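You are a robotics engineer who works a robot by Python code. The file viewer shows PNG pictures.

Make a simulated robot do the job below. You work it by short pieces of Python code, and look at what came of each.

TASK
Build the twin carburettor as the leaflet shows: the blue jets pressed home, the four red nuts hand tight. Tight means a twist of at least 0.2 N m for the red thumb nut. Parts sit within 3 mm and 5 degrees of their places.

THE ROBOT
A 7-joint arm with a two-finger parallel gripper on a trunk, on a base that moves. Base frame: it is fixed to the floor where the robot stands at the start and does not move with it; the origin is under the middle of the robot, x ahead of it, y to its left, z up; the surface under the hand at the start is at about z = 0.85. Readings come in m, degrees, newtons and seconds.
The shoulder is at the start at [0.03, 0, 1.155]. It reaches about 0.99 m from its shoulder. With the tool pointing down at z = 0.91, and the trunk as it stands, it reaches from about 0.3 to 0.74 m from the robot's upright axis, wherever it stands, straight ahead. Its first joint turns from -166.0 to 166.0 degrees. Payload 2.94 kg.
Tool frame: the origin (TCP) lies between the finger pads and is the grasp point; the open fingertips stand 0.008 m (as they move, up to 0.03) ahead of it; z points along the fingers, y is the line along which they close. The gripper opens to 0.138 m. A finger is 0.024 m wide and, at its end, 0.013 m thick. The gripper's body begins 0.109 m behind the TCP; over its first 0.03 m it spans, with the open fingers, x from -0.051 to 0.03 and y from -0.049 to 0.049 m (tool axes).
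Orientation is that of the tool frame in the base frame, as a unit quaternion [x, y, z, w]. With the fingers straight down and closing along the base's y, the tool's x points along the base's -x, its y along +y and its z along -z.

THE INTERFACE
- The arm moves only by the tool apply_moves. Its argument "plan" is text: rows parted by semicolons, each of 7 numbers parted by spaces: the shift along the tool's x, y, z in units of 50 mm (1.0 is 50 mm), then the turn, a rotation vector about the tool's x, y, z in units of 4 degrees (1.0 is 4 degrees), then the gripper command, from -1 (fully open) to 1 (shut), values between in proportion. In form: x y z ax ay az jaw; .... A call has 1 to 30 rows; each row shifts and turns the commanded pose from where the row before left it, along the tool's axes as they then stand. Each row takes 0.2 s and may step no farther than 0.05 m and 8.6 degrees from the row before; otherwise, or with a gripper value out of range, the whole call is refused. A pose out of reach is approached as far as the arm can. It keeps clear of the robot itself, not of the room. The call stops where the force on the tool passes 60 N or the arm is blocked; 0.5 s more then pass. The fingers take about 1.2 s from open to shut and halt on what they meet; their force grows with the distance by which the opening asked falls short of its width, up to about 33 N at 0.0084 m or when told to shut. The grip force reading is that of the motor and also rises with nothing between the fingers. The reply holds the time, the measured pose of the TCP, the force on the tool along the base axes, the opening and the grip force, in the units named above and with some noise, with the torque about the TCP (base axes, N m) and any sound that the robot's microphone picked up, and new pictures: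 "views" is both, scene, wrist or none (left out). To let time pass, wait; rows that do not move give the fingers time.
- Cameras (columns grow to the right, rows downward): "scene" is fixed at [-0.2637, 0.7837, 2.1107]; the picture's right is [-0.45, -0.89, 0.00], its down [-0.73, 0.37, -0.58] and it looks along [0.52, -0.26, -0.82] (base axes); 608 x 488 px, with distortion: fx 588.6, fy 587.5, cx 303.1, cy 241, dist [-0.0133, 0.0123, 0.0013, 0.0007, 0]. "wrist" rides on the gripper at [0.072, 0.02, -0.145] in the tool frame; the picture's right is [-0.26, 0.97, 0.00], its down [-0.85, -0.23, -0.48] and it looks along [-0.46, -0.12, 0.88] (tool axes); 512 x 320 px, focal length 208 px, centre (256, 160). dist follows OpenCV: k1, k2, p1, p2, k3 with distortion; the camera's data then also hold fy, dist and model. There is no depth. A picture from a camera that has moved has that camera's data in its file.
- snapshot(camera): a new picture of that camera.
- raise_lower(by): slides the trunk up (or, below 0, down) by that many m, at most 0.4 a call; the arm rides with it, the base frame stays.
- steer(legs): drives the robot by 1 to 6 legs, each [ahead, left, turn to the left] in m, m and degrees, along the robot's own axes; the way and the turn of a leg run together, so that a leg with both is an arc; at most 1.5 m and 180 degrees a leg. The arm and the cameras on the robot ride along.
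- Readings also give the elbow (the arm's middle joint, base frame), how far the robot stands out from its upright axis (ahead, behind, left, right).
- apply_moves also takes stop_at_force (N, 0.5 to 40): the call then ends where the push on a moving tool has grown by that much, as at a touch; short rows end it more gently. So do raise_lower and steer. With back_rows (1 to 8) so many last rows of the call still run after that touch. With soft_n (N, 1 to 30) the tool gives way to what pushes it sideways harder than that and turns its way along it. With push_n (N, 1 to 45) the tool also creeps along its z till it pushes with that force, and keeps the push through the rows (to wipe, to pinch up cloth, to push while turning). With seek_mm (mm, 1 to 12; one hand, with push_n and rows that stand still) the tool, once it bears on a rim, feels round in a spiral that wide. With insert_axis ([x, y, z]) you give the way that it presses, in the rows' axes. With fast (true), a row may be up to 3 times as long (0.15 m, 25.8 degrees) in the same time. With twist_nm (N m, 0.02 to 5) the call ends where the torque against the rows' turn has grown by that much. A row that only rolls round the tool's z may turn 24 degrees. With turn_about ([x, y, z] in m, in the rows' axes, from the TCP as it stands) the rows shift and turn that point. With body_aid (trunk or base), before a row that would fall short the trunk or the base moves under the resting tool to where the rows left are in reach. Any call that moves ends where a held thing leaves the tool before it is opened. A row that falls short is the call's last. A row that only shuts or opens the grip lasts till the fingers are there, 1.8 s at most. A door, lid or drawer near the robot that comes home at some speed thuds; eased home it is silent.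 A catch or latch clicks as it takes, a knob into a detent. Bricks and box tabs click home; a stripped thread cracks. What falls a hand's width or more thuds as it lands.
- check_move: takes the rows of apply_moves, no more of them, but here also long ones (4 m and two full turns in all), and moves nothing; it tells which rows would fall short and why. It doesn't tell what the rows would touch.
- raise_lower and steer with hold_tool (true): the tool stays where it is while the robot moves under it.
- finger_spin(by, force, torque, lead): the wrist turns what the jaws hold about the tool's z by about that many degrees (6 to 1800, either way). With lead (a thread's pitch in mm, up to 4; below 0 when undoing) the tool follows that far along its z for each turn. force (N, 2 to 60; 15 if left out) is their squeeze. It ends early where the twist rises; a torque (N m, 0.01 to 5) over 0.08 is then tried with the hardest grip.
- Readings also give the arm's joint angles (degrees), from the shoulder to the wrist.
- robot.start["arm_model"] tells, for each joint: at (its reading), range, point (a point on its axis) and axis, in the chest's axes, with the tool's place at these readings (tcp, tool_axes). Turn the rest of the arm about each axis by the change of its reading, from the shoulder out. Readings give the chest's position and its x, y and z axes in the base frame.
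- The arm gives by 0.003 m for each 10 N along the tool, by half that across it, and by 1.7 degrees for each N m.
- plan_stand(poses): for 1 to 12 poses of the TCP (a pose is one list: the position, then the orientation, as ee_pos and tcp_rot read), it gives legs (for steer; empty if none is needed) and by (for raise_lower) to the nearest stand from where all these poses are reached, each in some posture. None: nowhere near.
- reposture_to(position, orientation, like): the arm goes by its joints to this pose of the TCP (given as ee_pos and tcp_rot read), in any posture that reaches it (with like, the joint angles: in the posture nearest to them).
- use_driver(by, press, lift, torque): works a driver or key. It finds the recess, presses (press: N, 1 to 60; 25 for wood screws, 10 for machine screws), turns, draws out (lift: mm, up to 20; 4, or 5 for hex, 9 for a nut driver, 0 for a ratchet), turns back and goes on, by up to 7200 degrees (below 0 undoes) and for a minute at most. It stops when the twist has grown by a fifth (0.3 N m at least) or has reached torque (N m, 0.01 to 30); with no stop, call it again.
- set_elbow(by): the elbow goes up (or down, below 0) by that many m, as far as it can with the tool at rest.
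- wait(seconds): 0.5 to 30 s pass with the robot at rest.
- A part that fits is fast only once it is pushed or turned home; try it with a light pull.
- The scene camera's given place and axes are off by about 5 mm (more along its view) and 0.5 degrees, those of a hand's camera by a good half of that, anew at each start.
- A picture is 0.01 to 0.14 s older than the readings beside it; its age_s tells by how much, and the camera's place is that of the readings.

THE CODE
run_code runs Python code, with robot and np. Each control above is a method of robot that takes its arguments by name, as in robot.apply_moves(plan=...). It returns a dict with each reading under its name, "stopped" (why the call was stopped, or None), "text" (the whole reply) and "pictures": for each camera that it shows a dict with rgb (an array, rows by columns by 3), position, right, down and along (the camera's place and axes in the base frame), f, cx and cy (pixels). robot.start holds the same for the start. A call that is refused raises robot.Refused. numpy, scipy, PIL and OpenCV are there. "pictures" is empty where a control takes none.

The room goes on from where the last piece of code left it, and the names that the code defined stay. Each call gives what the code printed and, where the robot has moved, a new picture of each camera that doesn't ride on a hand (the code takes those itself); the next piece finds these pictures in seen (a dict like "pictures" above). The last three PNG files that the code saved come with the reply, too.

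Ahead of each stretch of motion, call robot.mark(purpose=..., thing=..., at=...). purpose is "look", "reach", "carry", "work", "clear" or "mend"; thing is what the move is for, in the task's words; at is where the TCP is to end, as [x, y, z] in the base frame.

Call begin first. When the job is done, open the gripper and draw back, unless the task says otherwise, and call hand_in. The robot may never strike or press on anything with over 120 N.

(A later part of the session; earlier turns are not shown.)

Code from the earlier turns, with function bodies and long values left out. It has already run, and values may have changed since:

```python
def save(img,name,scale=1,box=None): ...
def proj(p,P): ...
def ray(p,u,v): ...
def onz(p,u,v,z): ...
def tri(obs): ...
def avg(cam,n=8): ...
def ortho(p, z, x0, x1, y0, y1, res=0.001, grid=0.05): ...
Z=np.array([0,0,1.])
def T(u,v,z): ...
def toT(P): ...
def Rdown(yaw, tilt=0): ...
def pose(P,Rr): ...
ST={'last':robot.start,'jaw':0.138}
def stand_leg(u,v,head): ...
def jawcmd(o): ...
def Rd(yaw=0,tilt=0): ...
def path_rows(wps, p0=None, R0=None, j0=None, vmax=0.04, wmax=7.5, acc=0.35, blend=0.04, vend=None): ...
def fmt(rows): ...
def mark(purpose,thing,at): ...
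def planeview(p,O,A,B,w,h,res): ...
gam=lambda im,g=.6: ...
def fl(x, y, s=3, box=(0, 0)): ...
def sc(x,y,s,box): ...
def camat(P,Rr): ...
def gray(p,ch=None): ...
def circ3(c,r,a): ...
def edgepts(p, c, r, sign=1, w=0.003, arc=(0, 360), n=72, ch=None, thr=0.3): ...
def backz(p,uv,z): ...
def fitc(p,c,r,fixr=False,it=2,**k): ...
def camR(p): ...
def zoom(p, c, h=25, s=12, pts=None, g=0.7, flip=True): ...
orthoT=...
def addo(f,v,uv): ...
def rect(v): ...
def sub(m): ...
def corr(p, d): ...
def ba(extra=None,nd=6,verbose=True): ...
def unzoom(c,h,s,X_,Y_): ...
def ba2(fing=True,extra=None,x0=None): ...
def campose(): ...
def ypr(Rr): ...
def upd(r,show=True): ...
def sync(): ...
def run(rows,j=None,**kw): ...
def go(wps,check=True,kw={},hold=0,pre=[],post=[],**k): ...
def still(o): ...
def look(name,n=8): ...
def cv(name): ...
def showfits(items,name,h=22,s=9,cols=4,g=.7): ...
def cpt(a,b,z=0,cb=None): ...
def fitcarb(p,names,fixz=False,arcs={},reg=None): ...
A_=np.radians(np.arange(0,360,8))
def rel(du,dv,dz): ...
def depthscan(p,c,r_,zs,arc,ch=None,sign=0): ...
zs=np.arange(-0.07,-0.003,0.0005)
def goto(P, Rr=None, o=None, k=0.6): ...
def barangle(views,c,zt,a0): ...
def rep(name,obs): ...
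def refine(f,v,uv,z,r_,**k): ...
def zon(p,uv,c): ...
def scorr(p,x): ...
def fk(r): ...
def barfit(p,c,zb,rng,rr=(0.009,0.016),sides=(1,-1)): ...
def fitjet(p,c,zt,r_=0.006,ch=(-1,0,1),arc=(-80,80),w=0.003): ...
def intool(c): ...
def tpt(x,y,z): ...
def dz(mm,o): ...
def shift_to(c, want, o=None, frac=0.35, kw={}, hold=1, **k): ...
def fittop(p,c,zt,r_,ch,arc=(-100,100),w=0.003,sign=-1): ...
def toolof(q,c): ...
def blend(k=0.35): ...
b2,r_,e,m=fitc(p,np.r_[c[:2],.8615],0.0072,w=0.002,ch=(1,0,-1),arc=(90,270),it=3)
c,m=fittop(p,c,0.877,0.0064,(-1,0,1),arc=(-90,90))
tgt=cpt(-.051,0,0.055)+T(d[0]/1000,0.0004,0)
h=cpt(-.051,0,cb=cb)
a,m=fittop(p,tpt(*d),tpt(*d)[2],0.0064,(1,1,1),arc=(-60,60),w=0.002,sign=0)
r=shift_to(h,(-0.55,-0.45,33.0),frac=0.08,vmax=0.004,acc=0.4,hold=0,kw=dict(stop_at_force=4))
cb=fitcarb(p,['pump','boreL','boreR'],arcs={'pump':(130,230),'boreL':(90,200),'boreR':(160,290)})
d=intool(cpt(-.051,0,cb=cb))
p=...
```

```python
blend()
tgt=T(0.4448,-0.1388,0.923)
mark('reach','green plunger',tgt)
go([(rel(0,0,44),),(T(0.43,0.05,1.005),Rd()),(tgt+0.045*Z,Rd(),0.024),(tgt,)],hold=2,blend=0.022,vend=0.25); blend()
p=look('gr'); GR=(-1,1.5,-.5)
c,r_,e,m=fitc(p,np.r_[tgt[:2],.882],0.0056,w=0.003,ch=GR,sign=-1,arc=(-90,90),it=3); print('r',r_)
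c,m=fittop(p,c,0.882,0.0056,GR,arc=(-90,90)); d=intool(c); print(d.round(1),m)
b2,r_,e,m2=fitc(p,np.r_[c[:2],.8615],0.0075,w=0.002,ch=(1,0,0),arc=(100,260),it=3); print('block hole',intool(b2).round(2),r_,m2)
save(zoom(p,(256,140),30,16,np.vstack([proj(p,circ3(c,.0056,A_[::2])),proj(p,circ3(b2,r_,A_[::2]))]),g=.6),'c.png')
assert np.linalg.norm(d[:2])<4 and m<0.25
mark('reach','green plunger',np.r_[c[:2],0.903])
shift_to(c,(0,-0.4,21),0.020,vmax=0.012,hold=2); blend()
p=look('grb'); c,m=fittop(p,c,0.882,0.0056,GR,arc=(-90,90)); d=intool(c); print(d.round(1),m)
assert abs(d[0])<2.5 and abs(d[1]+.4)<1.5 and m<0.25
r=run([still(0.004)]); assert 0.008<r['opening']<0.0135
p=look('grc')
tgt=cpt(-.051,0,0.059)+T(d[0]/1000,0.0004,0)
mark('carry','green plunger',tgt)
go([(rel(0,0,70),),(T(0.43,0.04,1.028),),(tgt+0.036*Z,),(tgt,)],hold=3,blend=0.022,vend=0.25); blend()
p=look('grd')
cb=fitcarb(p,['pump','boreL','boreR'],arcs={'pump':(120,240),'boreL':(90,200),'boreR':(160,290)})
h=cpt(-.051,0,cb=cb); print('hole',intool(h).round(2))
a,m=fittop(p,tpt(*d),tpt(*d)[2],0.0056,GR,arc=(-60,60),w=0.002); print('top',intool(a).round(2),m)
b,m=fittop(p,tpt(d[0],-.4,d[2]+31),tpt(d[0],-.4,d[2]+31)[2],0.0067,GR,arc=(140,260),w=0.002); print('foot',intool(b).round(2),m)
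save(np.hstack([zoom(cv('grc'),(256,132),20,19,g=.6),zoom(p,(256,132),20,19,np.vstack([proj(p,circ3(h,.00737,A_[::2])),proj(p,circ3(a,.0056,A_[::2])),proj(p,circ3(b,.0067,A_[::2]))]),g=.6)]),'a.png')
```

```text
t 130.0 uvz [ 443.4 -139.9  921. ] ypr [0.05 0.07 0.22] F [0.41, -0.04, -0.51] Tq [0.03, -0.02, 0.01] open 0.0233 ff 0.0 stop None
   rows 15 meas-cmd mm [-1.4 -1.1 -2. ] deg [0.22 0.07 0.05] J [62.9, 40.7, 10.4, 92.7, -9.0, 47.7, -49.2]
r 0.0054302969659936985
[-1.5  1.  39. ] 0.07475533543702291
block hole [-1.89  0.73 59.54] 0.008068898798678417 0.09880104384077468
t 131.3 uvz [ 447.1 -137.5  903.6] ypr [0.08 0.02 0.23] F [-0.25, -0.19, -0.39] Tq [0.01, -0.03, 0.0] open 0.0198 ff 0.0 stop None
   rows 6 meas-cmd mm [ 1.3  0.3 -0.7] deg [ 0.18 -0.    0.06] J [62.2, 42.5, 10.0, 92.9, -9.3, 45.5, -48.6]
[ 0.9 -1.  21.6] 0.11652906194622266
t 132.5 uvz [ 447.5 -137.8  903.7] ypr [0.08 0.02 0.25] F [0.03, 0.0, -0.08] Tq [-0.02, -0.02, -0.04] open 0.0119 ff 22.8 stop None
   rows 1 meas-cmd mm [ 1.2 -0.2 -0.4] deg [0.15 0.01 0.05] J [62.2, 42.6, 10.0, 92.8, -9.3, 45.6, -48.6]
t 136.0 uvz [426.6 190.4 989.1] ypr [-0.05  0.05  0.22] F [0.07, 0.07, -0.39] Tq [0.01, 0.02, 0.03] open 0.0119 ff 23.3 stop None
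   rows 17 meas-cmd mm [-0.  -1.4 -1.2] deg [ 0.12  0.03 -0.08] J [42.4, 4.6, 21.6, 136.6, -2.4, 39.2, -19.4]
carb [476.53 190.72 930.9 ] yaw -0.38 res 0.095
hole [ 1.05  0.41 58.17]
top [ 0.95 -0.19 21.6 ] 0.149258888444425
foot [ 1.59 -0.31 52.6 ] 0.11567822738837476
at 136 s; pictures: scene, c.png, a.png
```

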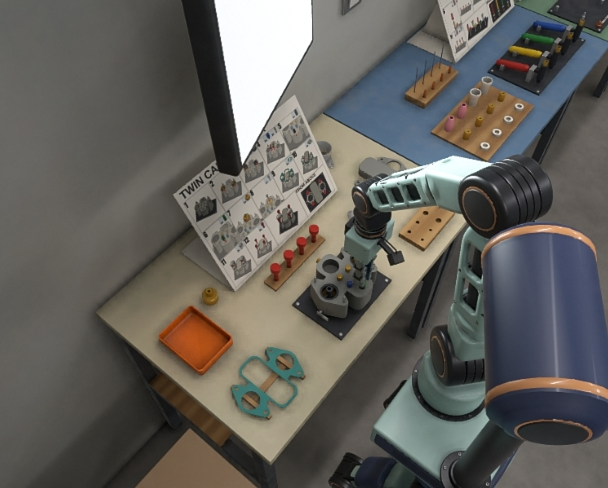

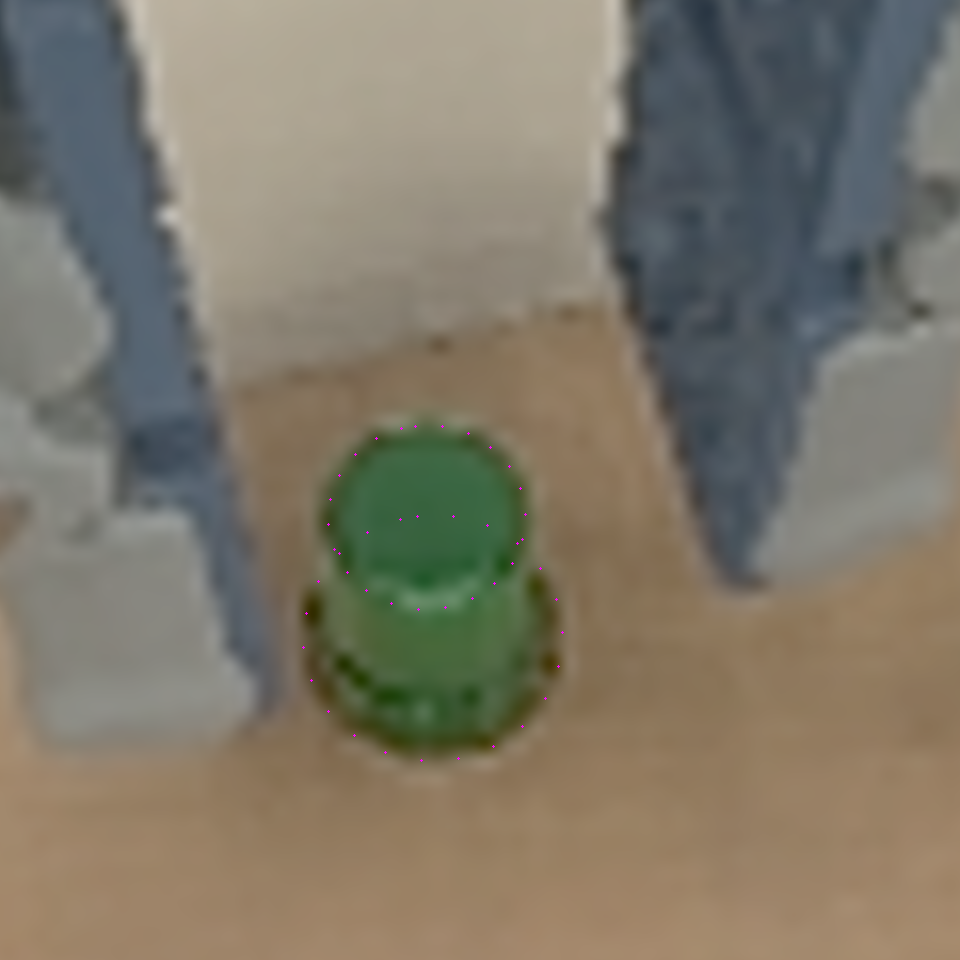

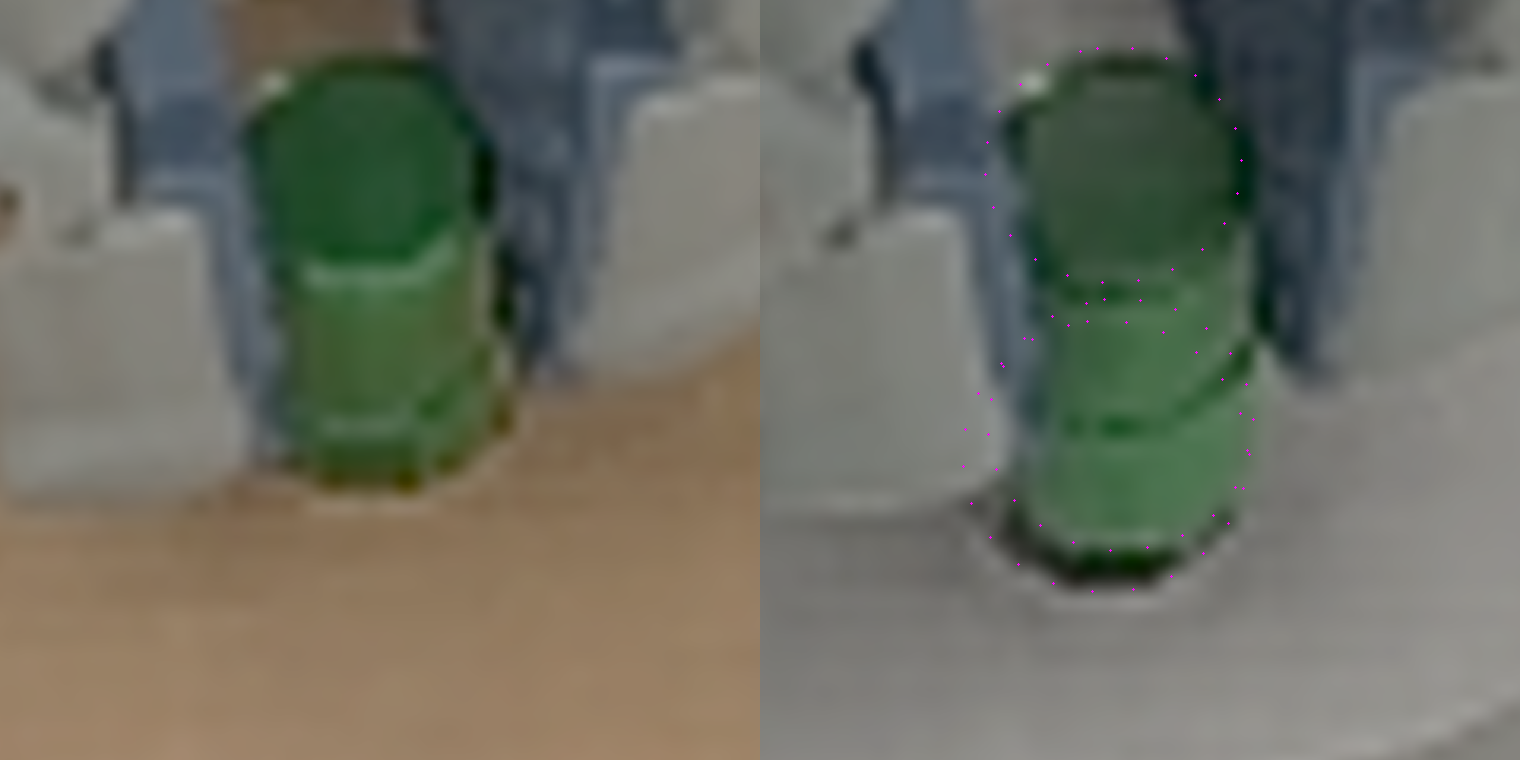

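```python
mark('carry','green plunger',h+0.036*Z)
r=shift_to(h,(1.3,-0.4,36.5),frac=0.08,vmax=0.004,acc=0.4,hold=0,kw=dict(stop_at_force=4))
p=look('gre'); cb=fitcarb(p,['boreL','boreR'],arcs={'boreL':(90,200),'boreR':(160,290)}); d=intool(cpt(-.051,0,cb=cb)); print('hole in tool',d.round(2))
if d[2]<43:
    mark('clear','green plunger',ST['p']+0.035*Z); run([still(0.020)]); p=look('grf')
save(zoom(p,(256,140),30,16,g=.6),'a.png')
h=cpt(-.051,0,cb=cb); a,m=fittop(p,h,h[2]+0.015,0.0056,GR,arc=(-90,90),w=0.003); print('top above body',(toT(zon(p,proj(p,a),h)-h)*1000).round(1),m)
```

```text
t 137.9 uvz [426.9 191.6 967.8] ypr [-0.07  0.07  0.21] F [0.2, 0.6, 1.0] Tq [-0.01, 0.0, -0.04] open 0.0119 ff 23.4 stop None
   rows 8 meas-cmd mm [ 0.  -0.6 -0.4] deg [ 0.08  0.04 -0.08] J [41.5, 7.8, 21.2, 137.7, -4.5, 35.2, -17.1]
carb [476.37 190.69 930.28] yaw -0.4 res 0.092
hole in tool [ 1.51 -0.73 37.57]
t 138.5 uvz [426.8 191.7 967.9] ypr [-0.07  0.05  0.19] F [-0.04, -0.17, 0.01] Tq [-0.02, -0.01, -0.01] open 0.0197 ff 0.0 stop None
   rows 1 meas-cmd mm [-0.1 -0.5 -0.3] deg [ 0.06  0.02 -0.08] J [41.5, 7.8, 21.2, 137.7, -4.5, 35.2, -17.1]
top above body [ 0.1  0.3 13. ] 0.10502347094690223
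at 139 s; pictures: scene, a.png
```

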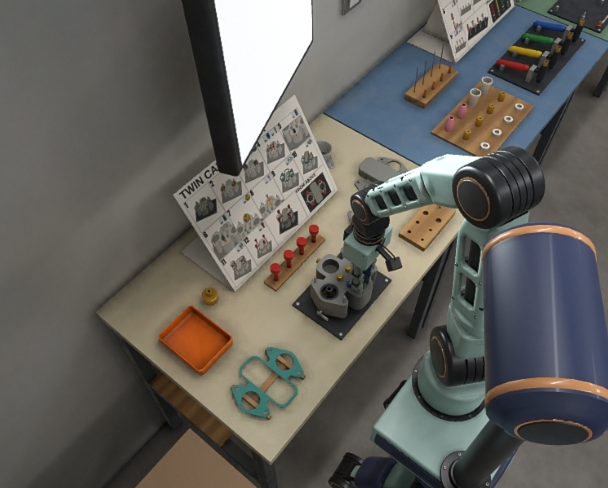

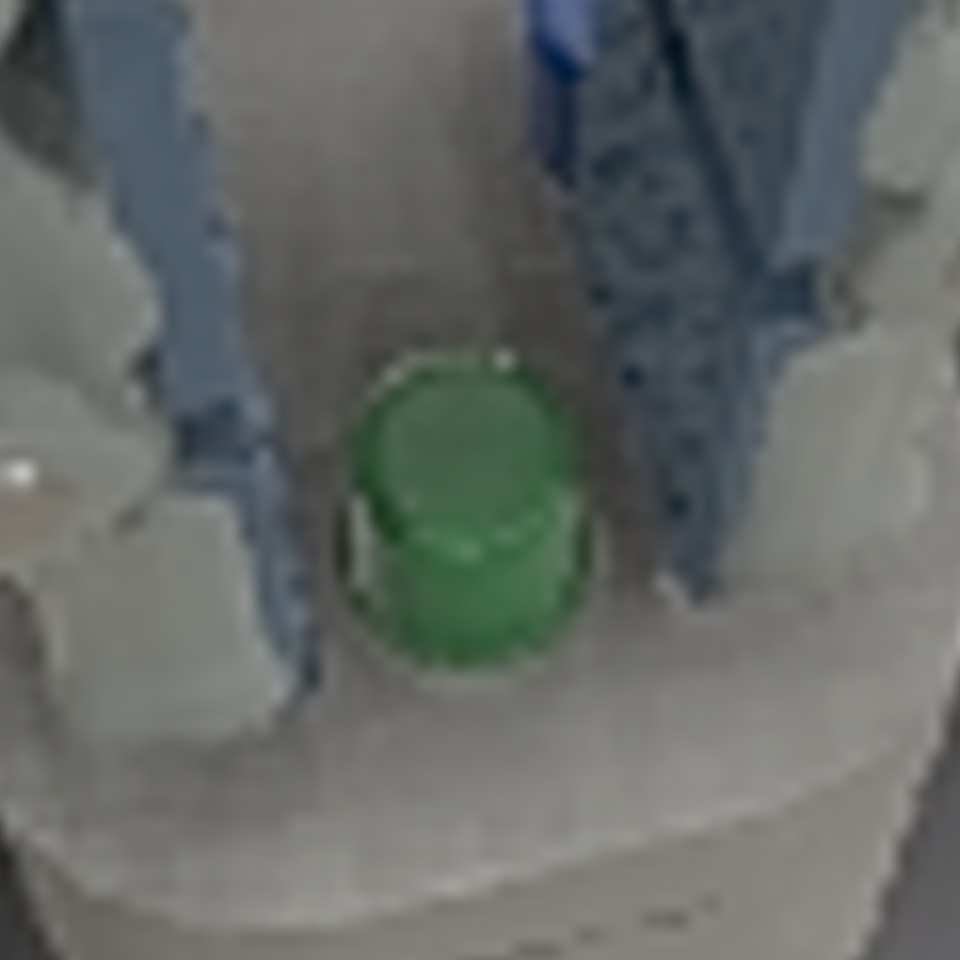

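```python
blend()
tgt=T(0.7175,0.403,0.930)
mark('reach','brass float',tgt)
go([(rel(0,0,42),),(T(0.52,0.31,1.003),Rd(-8)),(T(0.66,0.405,0.975),Rd(-20),0.026),(tgt+0.035*Z,),(tgt,)],hold=2,blend=0.025,vend=0.25); blend()
p=look('fl'); save(p['rgb'][::-1,::-1],'b.png',3)
BL=(0,0,-1)
b2,r_,e,m2=fitc(p,np.r_[tgt[:2],.849],0.019,w=0.004,ch=BL,sign=-1,arc=(100,220),it=3); print('foot',intool(b2).round(2),toT(b2).round(4),r_,m2)
c,r2,e,m=fitc(p,np.r_[b2[:2],.887],0.0028,w=0.002,it=3,n=36); print('hole',intool(c).round(2),r2,m)
save(zoom(p,(256,140),35,14,np.vstack([proj(p,circ3(c,r2,A_[::3])),proj(p,circ3(c,.0065,A_[::2])),proj(p,circ3(b2,r_,A_[::2]))]),g=.7),'a.png')
```

```text
t 141.9 uvz [717.2 404.5 930.3] ypr [-20.07  -0.1   -0.23] F [0.38, -0.35, -0.32] Tq [0.02, -0.01, 0.03] open 0.026 ff 0.1 stop None
   rows 16 meas-cmd mm [-0.3  1.5  0.3] deg [-0.24 -0.01 -0.07] J [5.1, 48.4, 24.5, 80.1, -22.1, 56.3, 44.2]
foot [-0.48  1.8  81.3 ] [0.7183 0.4057 0.849 ] 0.019435528398736815 0.09271489300593551
hole [ 0.54  1.7  43.3 ] 0.0036431256561115497 0.22704793205463028
at 142 s; pictures: scene, b.png, a.png
```

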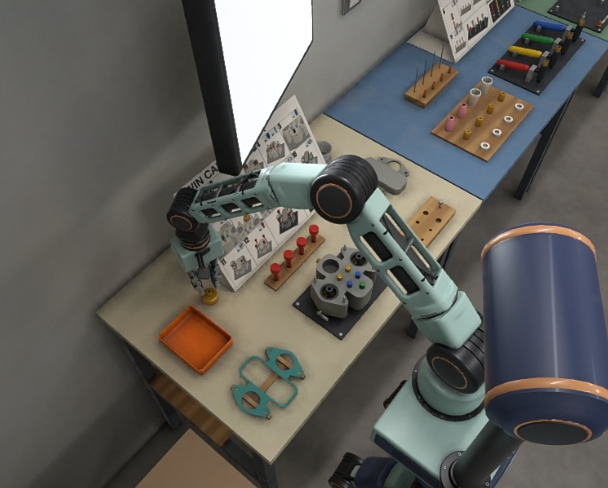

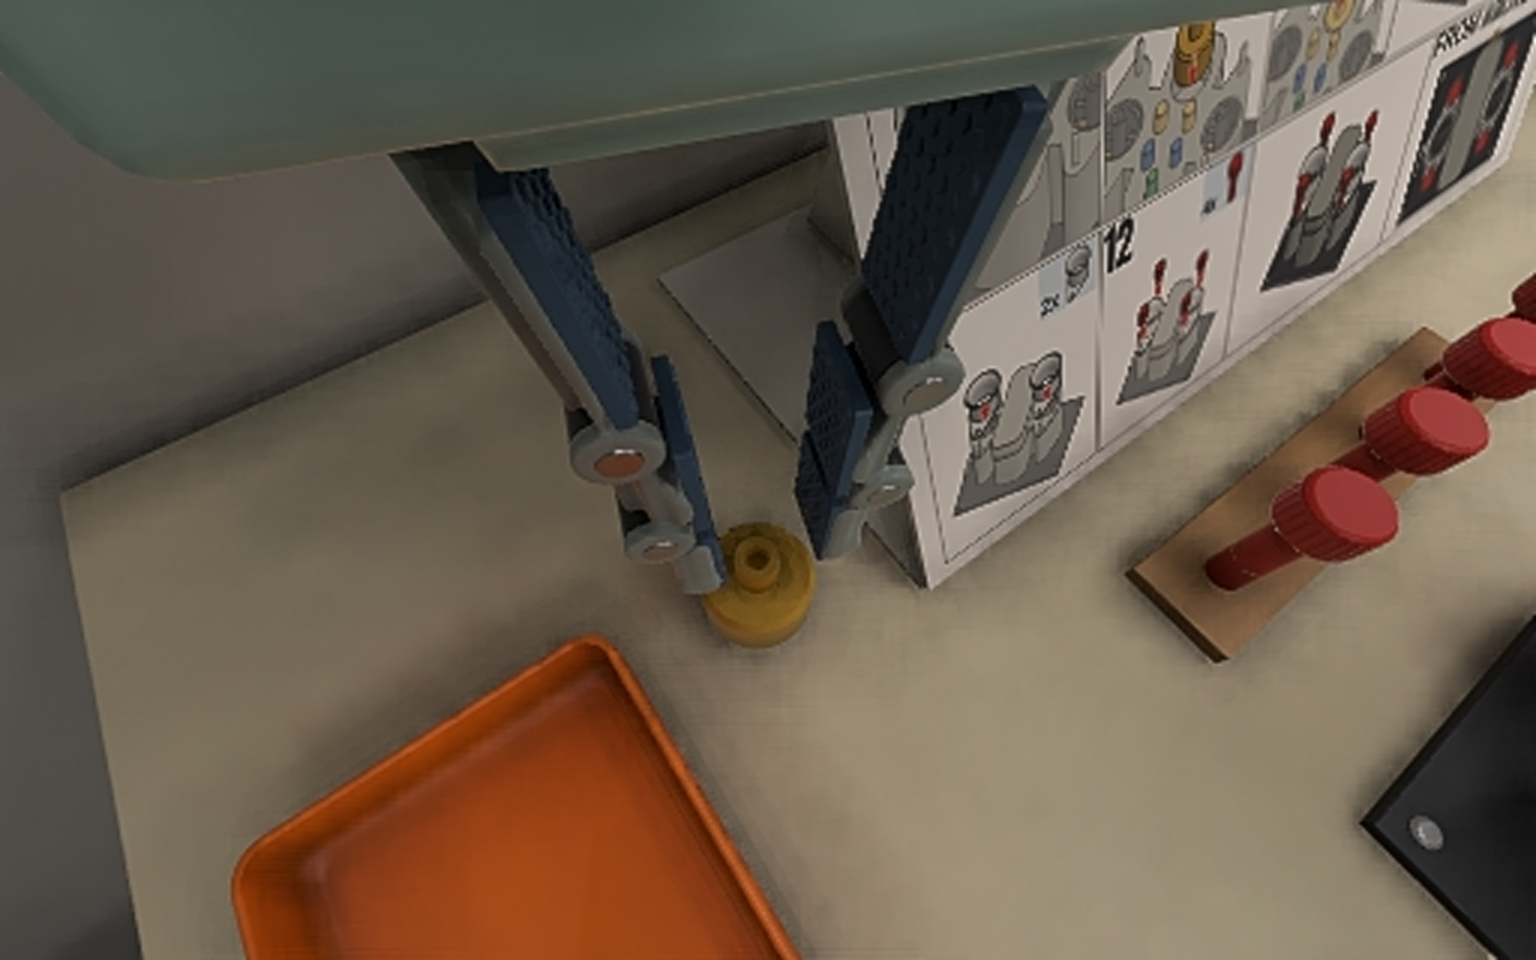

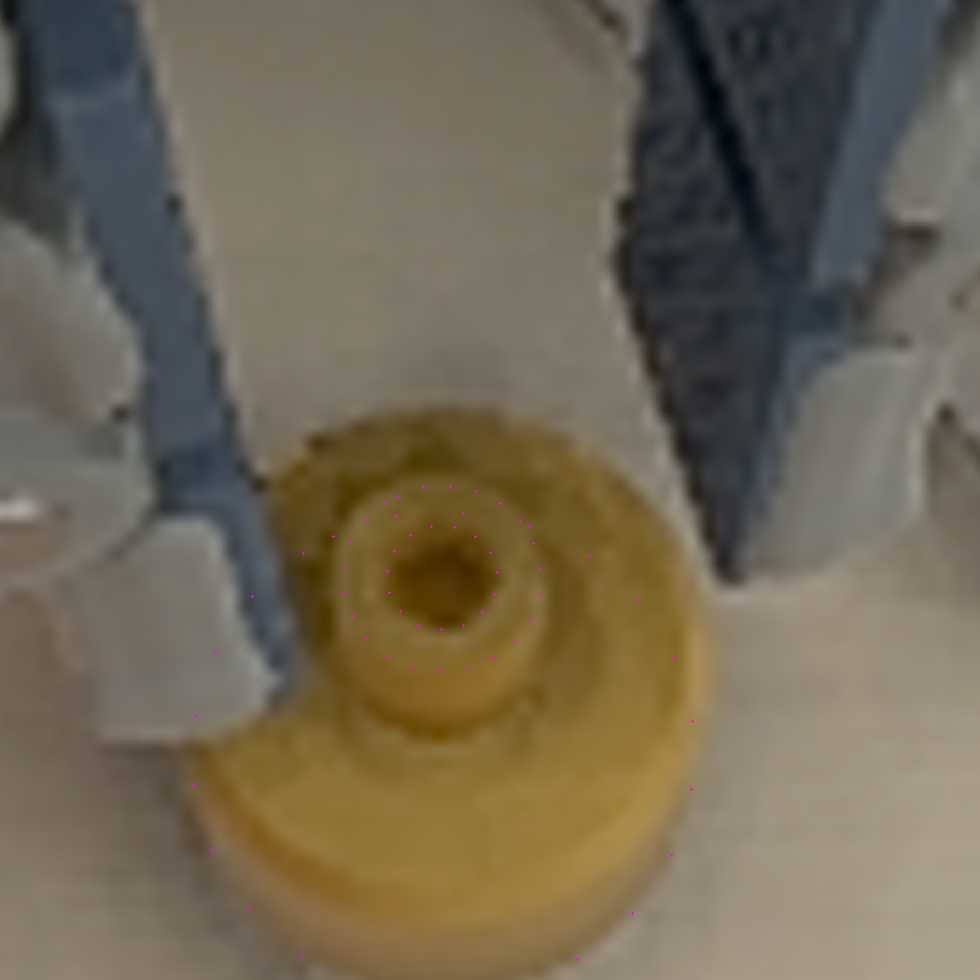

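```python
for v,arc in (('booA4',(20,120)),('booB4',(-100,10))):
    q=cv(v); cb=fitcarb(q,['float','tubeR','tubeL','jetL','jetR','pump']); o=depthscan(q,cpt(.04,0,cb=cb),0.0203,zs,arc); print('bowl depth',zs[np.argsort(-abs(o))[:3]]*1000)
top=zon(p,proj(p,c),b2); print(toT(top).round(4))
cF=np.r_[b2[:2],0.885]
mark('reach','brass float',cF+0.022*Z)
shift_to(cF,(0,-0.4,22),0.023,vmax=0.012,hold=2); blend()
p=look('flb'); b2,r_,e,m2=fitc(p,np.r_[cF[:2],.849],0.0194,w=0.003,ch=BL,sign=-1,arc=(110,210),it=3,fixr=True); FF=intool(b2); print('foot',FF.round(2),m2)
assert abs(FF[0])<2.5 and abs(FF[1]+.4)<2.2 and m2<0.25
r=run([still(0.007)]); assert 0.010<r['opening']<0.016
p=look('flc')
tgt=cpt(.04,0,FF[2]/1000+0.007)-Rd(-20).apply([FF[0]/1000,-0.0004,0])
mark('carry','brass float',tgt)
go([(T(0.715,0.406,0.965),),(T(0.63,0.39,0.99),),(T(0.55,0.28,1.035),),(tgt+0.036*Z,),(tgt,)],hold=3,blend=0.022,vend=0.25); blend()
p=look('fld'); save(p['rgb'][::-1,::-1],'b.png',3)
cb=fitcarb(p,['boreL','boreR'],arcs={'boreR':(120,330)})
h=cpt(.04,0,cb=cb); print('hole',intool(h).round(2))
q=cv('flc'); b,r_,e,m=fitc(q,b2,0.0194,w=0.002,ch=BL,sign=-1,arc=(110,210),it=3,fixr=True); print('foot at grip',toolof(q,b).round(2),m)
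b,r_,e,m=fitc(p,tpt(*FF),0.0194,w=0.002,ch=(1,0.3,-1.3),sign=-1,arc=(110,210),it=3,fixr=True); print('foot',intool(b).round(2),m)
save(np.hstack([zoom(q,(256,132),30,13,g=.6),zoom(p,(256,132),30,13,np.vstack([proj(p,circ3(h,.0203,A_)),proj(p,circ3(b,.0194,A_))]),g=.6)]),'a.png')
```

```text
carb [475.09 189.8  930.12] yaw -0.33 res 0.07
bowl depth [-3.5 -4.  -4.5]
carb [476.57 195.74 931.29] yaw -0.39 res 0.104
bowl depth [-3.5 -4.  -4.5]
[0.7182 0.4055 0.8843]
t 143.1 uvz [719.5 405.9 908.8] ypr [-20.11  -0.12  -0.3 ] F [-0.06, -0.03, -0.14] Tq [0.04, -0.03, -0.01] open 0.0229 ff 0.1 stop None
   rows 6 meas-cmd mm [0.8 0.7 2. ] deg [-0.26 -0.01 -0.1 ] J [4.3, 50.6, 23.6, 79.8, -22.7, 54.3, 44.7]
foot [ 0.53 -1.24 59.77] 0.09052720306976236
t 143.9 uvz [719.4 405.8 908.9] ypr [-20.11  -0.12  -0.31] F [0.04, -0.2, 0.39] Tq [-0.03, -0.01, 0.0] open 0.0142 ff 21.2 stop None
   rows 1 meas-cmd mm [0.5 0.4 1.4] deg [-0.21 -0.   -0.07] J [4.3, 50.6, 23.6, 79.7, -22.7, 54.3, 44.7]
t 147.2 uvz [516.6 190.4 997.4] ypr [-20.09  -0.07  -0.2 ] F [0.04, 0.02, -0.18] Tq [0.0, -0.01, 0.0] open 0.0142 ff 21.6 stop None
   rows 16 meas-cmd mm [-0.8 -0.6 -0.7] deg [-0.09  0.01 -0.05] J [37.4, 15.8, 23.6, 120.9, -9.2, 44.9, 11.8]
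carb [475.36 191.35 931.87] yaw -0.41 res 0.084
hole [ 1.47  0.37 65.49]
foot at grip [ 0.45 -0.23 59.87] 0.08854253745618074
foot [ 0.69 -0.26 59.76] 0.14424190821208868
at 147 s; pictures: scene, b.png, a.png
```

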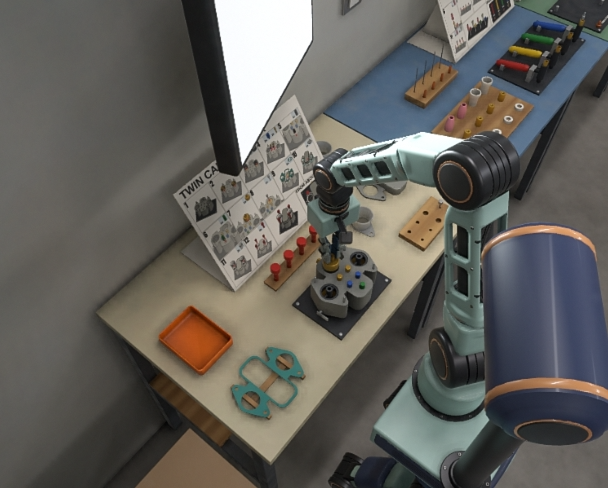

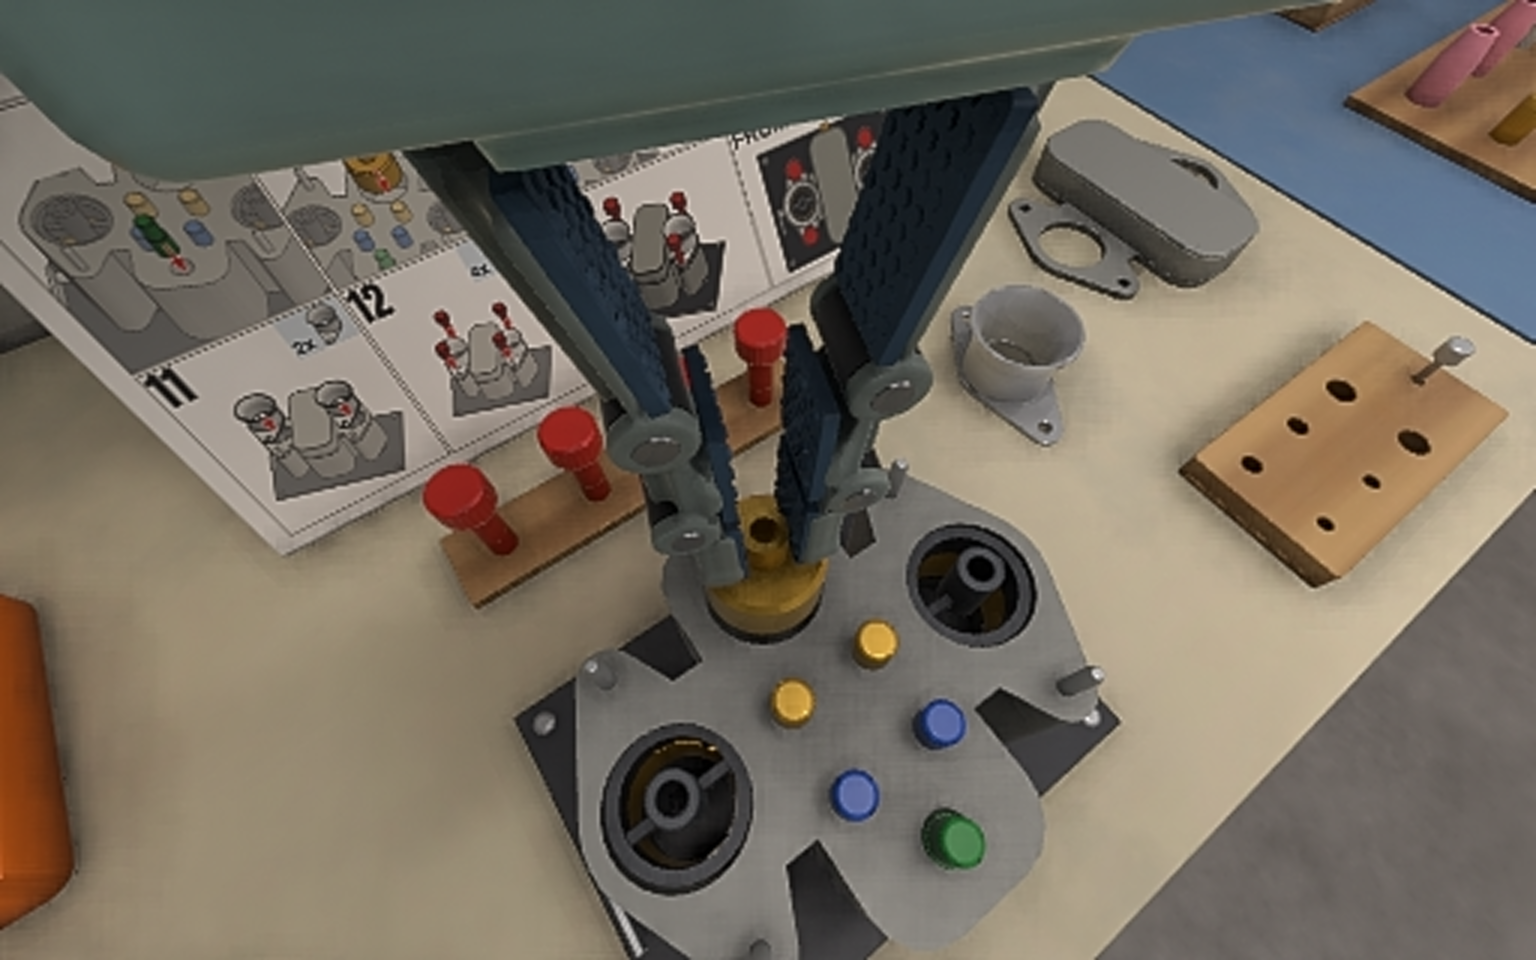

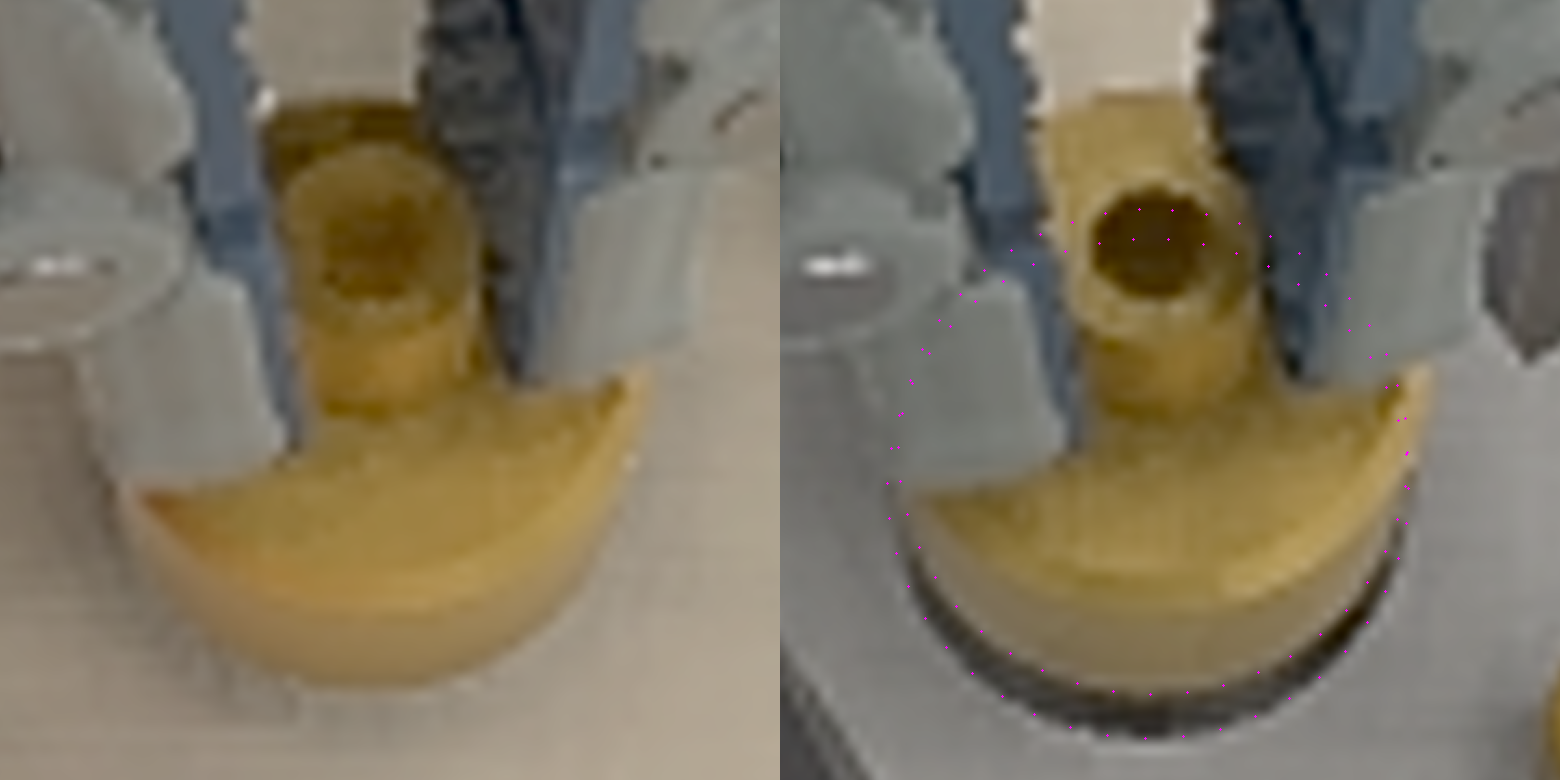

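```python
mark('carry','brass float',h+0.035*Z)
r=shift_to(h,(0.6,-0.25,34.0),frac=0.06,vmax=0.0045,acc=0.4,hold=0,kw=dict(stop_at_force=4))
p=look('fle'); cb=fitcarb(p,['boreL','boreR'],arcs={'boreR':(120,330)}); h=cpt(.04,0,cb=cb); d=intool(h); print('hole in tool',d.round(2))
if d[2]<42:
    mark('clear','brass float',ST['p']+0.035*Z); run([still(0.023)]); p=look('flf')
c,r2,e,m=fitc(p,h+0.012*Z,0.0037,w=0.002,it=3,n=36); print('neck top above body',(toT(zon(p,proj(p,c),h)-h)*1000).round(1),r2,m)
save(zoom(p,(256,135),35,14,proj(p,circ3(c,r2,A_[::3])),g=.6),'a.png')
q=cv('fld'); cb0=fitcarb(q,['boreL','boreR'],arcs={'boreR':(120,330)})
save(orthoT(q,cb0[2]-0.004,cb0[0]-.035,cb0[0]+.035,cb0[1]-.09,cb0[1]+.09,0.00013,grid=0.01,g=.5),'b.png')
```

```text
t 149.3 uvz [516.9 191.2 967.1] ypr [-2.017e+01 -1.000e-02 -2.200e-01] F [-1.1, -0.6, -0.6] Tq [0.0, -0.04, 0.01] open 0.0142 ff 21.2 stop None
   rows 9 meas-cmd mm [ 0.3 -0.4  0.8] deg [-0.06  0.07 -0.11] J [35.9, 19.2, 22.2, 122.4, -11.5, 40.1, 13.9]
carb [476.28 191.57 932.22] yaw -0.45 res 0.073
hole in tool [5.800e-01 3.000e-02 3.487e+01]
t 149.9 uvz [516.8 191.2 967.1] ypr [-2.017e+01 -2.000e-02 -2.200e-01] F [-0.15, 0.14, -0.19] Tq [0.01, 0.03, 0.0] open 0.0234 ff 0.0 stop None
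   rows 1 meas-cmd mm [ 0.3 -0.4  0.8] deg [-0.07  0.06 -0.11] J [35.9, 19.2, 22.2, 122.5, -11.5, 40.1, 13.9]
neck top above body [-0.1 -0.1 11.3] 0.004042458603798256 0.0709850082820278
carb [475.36 191.35 931.87] yaw -0.41 res 0.084
at 150 s; pictures: scene, a.png, b.png
```

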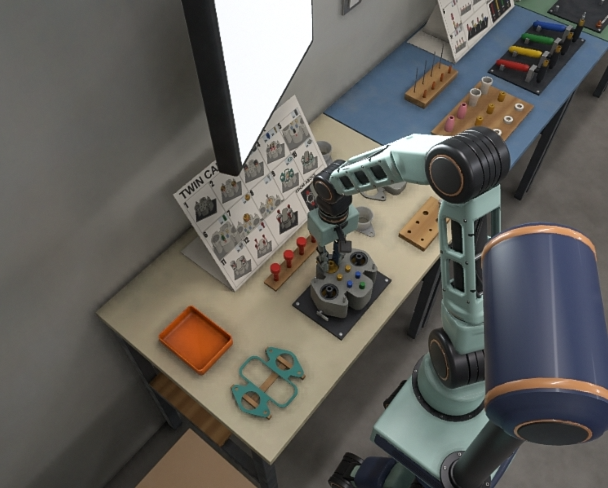

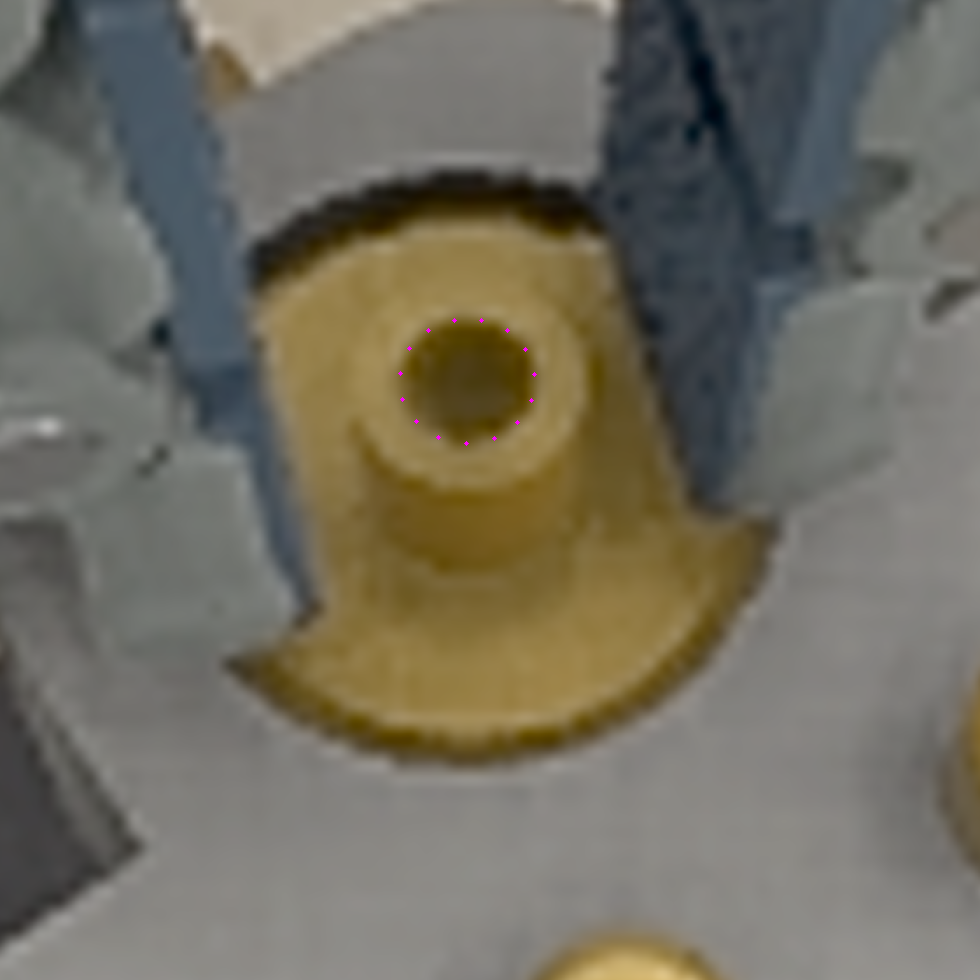

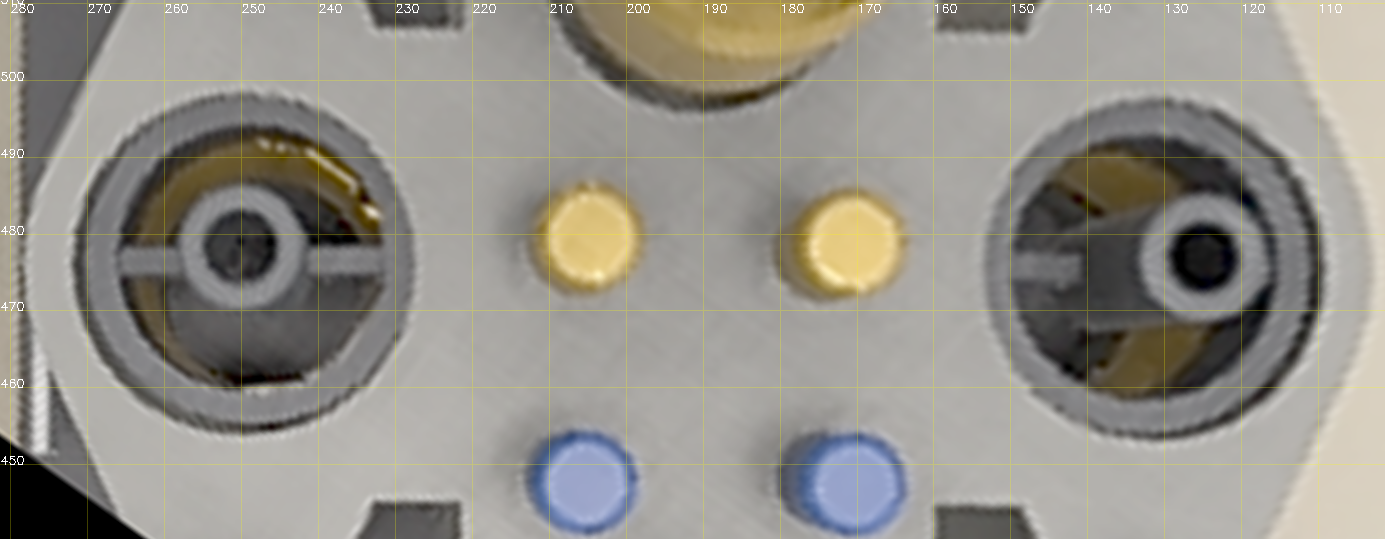

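```python
blend(); NECK=zon(p,proj(p,c),h)-h
tgt=T(0.4258,-0.1782,0.930)
mark('reach','needle',tgt)
go([(rel(0,0,42),),(T(0.48,0.05,1.005),Rd(-10)),(tgt+0.045*Z,Rd(),0.024),(tgt,)],hold=2,blend=0.022,vend=0.25); blend()
p=look('nd'); SV=(-1,0,1)
c,r_,e,m=fitc(p,np.r_[tgt[:2],.888],0.006,w=0.003,ch=SV,sign=-1,arc=(-90,90),it=3); d=intool(c); print('r',r_,d.round(1),m)
save(np.hstack([zoom(p,(256,135),25,16,proj(p,circ3(c,r_,A_[::2])),g=.7),zoom(cv('gr'),proj(cv('gr'),c-0.012*Z),25,16,g=.7)]),'a.png')
save(np.hstack([zoom(cv(v),proj(cv(v),c-0.012*Z),20,10,np.vstack([proj(cv(v),circ3(c+z*Z,rr,A_[::4])) for z,rr in ((0,.006),(-.0265,.0033))]),g=.7) for v in ('ringA','j1','j2','t2')]),'b.png')
```

```text
t 153.4 uvz [ 428.5 -179.6  929.4] ypr [-0.13 -0.24 -0.  ] F [-0.06, -0.11, -0.13] Tq [0.0, -0.01, -0.03] open 0.0234 ff 0.1 stop None
   rows 16 meas-cmd mm [ 2.7 -1.4 -0.6] deg [-0.   -0.24 -0.13] J [70.6, 43.7, 17.0, 86.7, -14.7, 51.5, -49.1]
r 0.005942627156944628 [-0.2  2.1 41.4] 0.08831655540733055
at 153 s; pictures: scene, a.png, b.png
```

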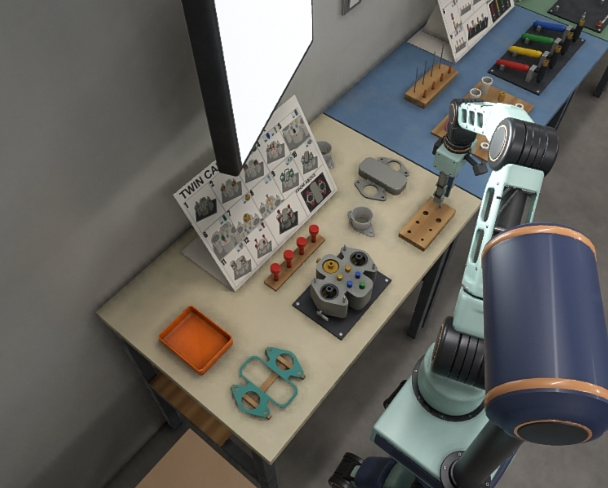

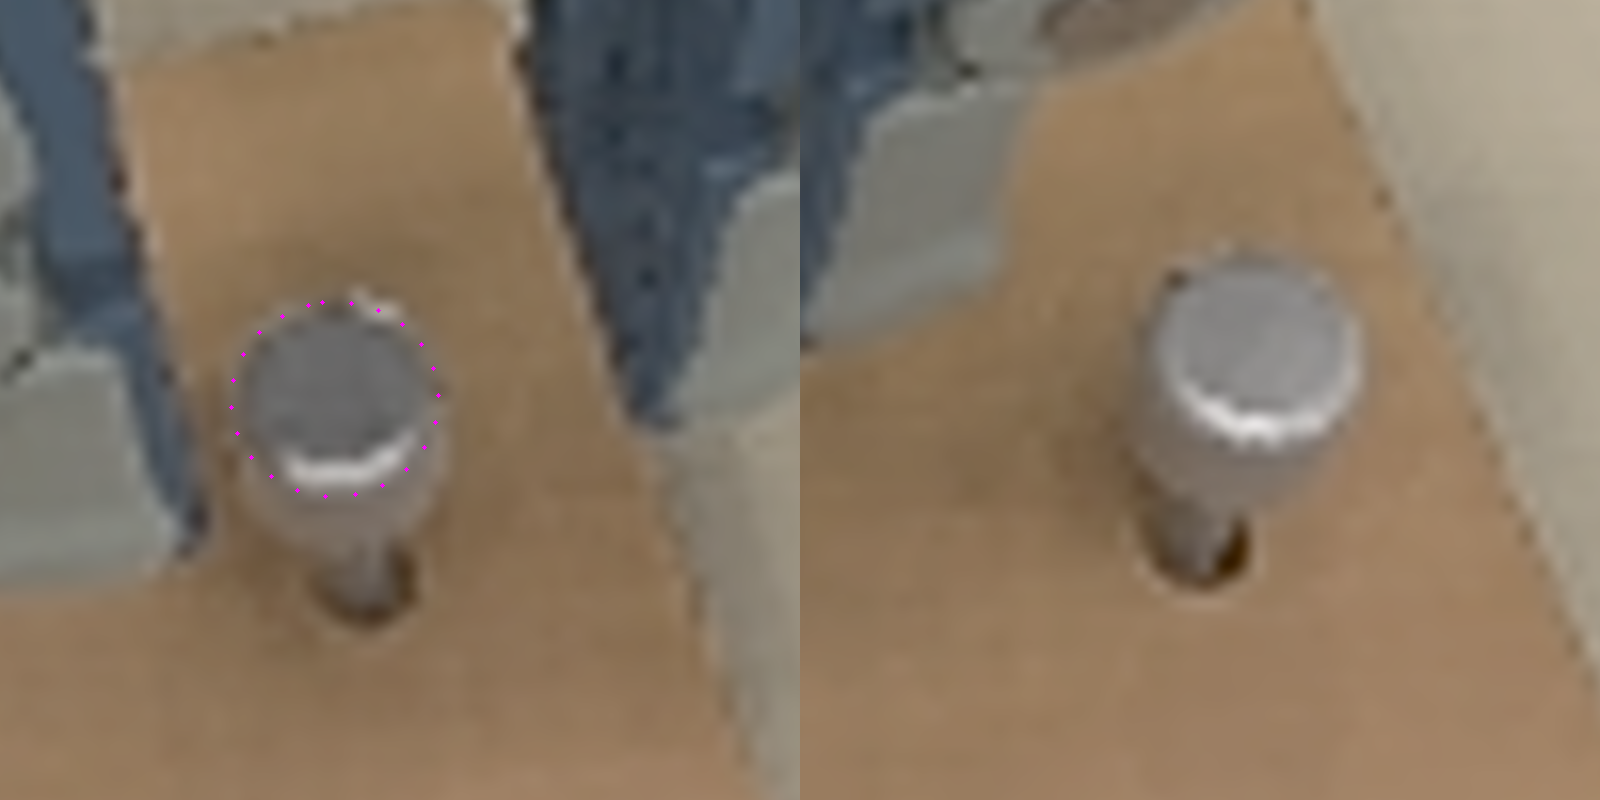

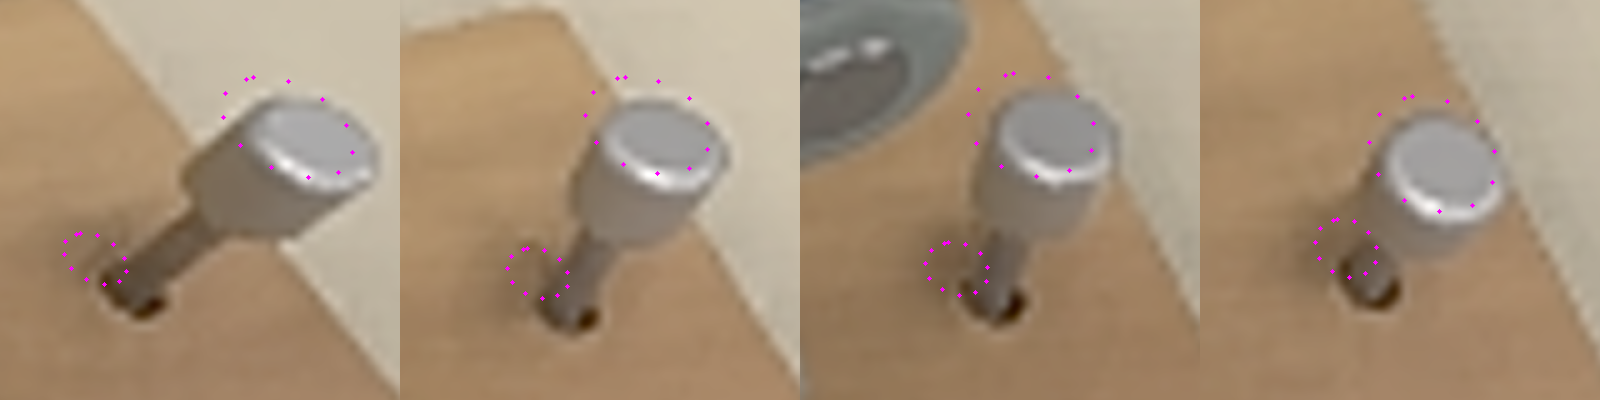

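```python
hb,rh,e,m2=fitc(p,np.r_[c[:2],.8615]+T(-.0013,-.001,0),0.0033,w=0.002,ch=(1,0,0),arc=(70,290),it=3,n=30); print('block hole',intool(hb).round(2),rh,m2)
lean=toT(c-hb)[:2]/0.0265; print('lean deg',np.degrees(lean).round(1))
for v in ('ringA','j1','j2'):
    q=cv(v); a,_,_,ma=fitc(q,c+T(-.0025,-.002,0),0.006,w=0.003,ch=(1,1,1),sign=0,it=3,fixr=True); b,_,_,mb=fitc(q,hb+T(-.0025,-.002,0),rh,w=0.002,ch=(1,0,0),arc=(90,270),it=3,n=30,fixr=True); print(v,(toT(a-b)*1000).round(1),ma,mb)
```

```text
block hole [ 1.9   1.14 67.9 ] 0.0034350883888067435 0.09642010296019707
lean deg [4.3 2. ]
ringA [ 2.3  0.1 26.5] 0.2663992061049947 0.14628549478139286
j1 [ 2.   0.4 26.5] 0.27533735235055545 0.06440794108257498
j2 [ 3.   0.1 26.5] 0.37968241666234626 0.10162280348534639
at 153 s; pictures: none, as the robot has not moved
```

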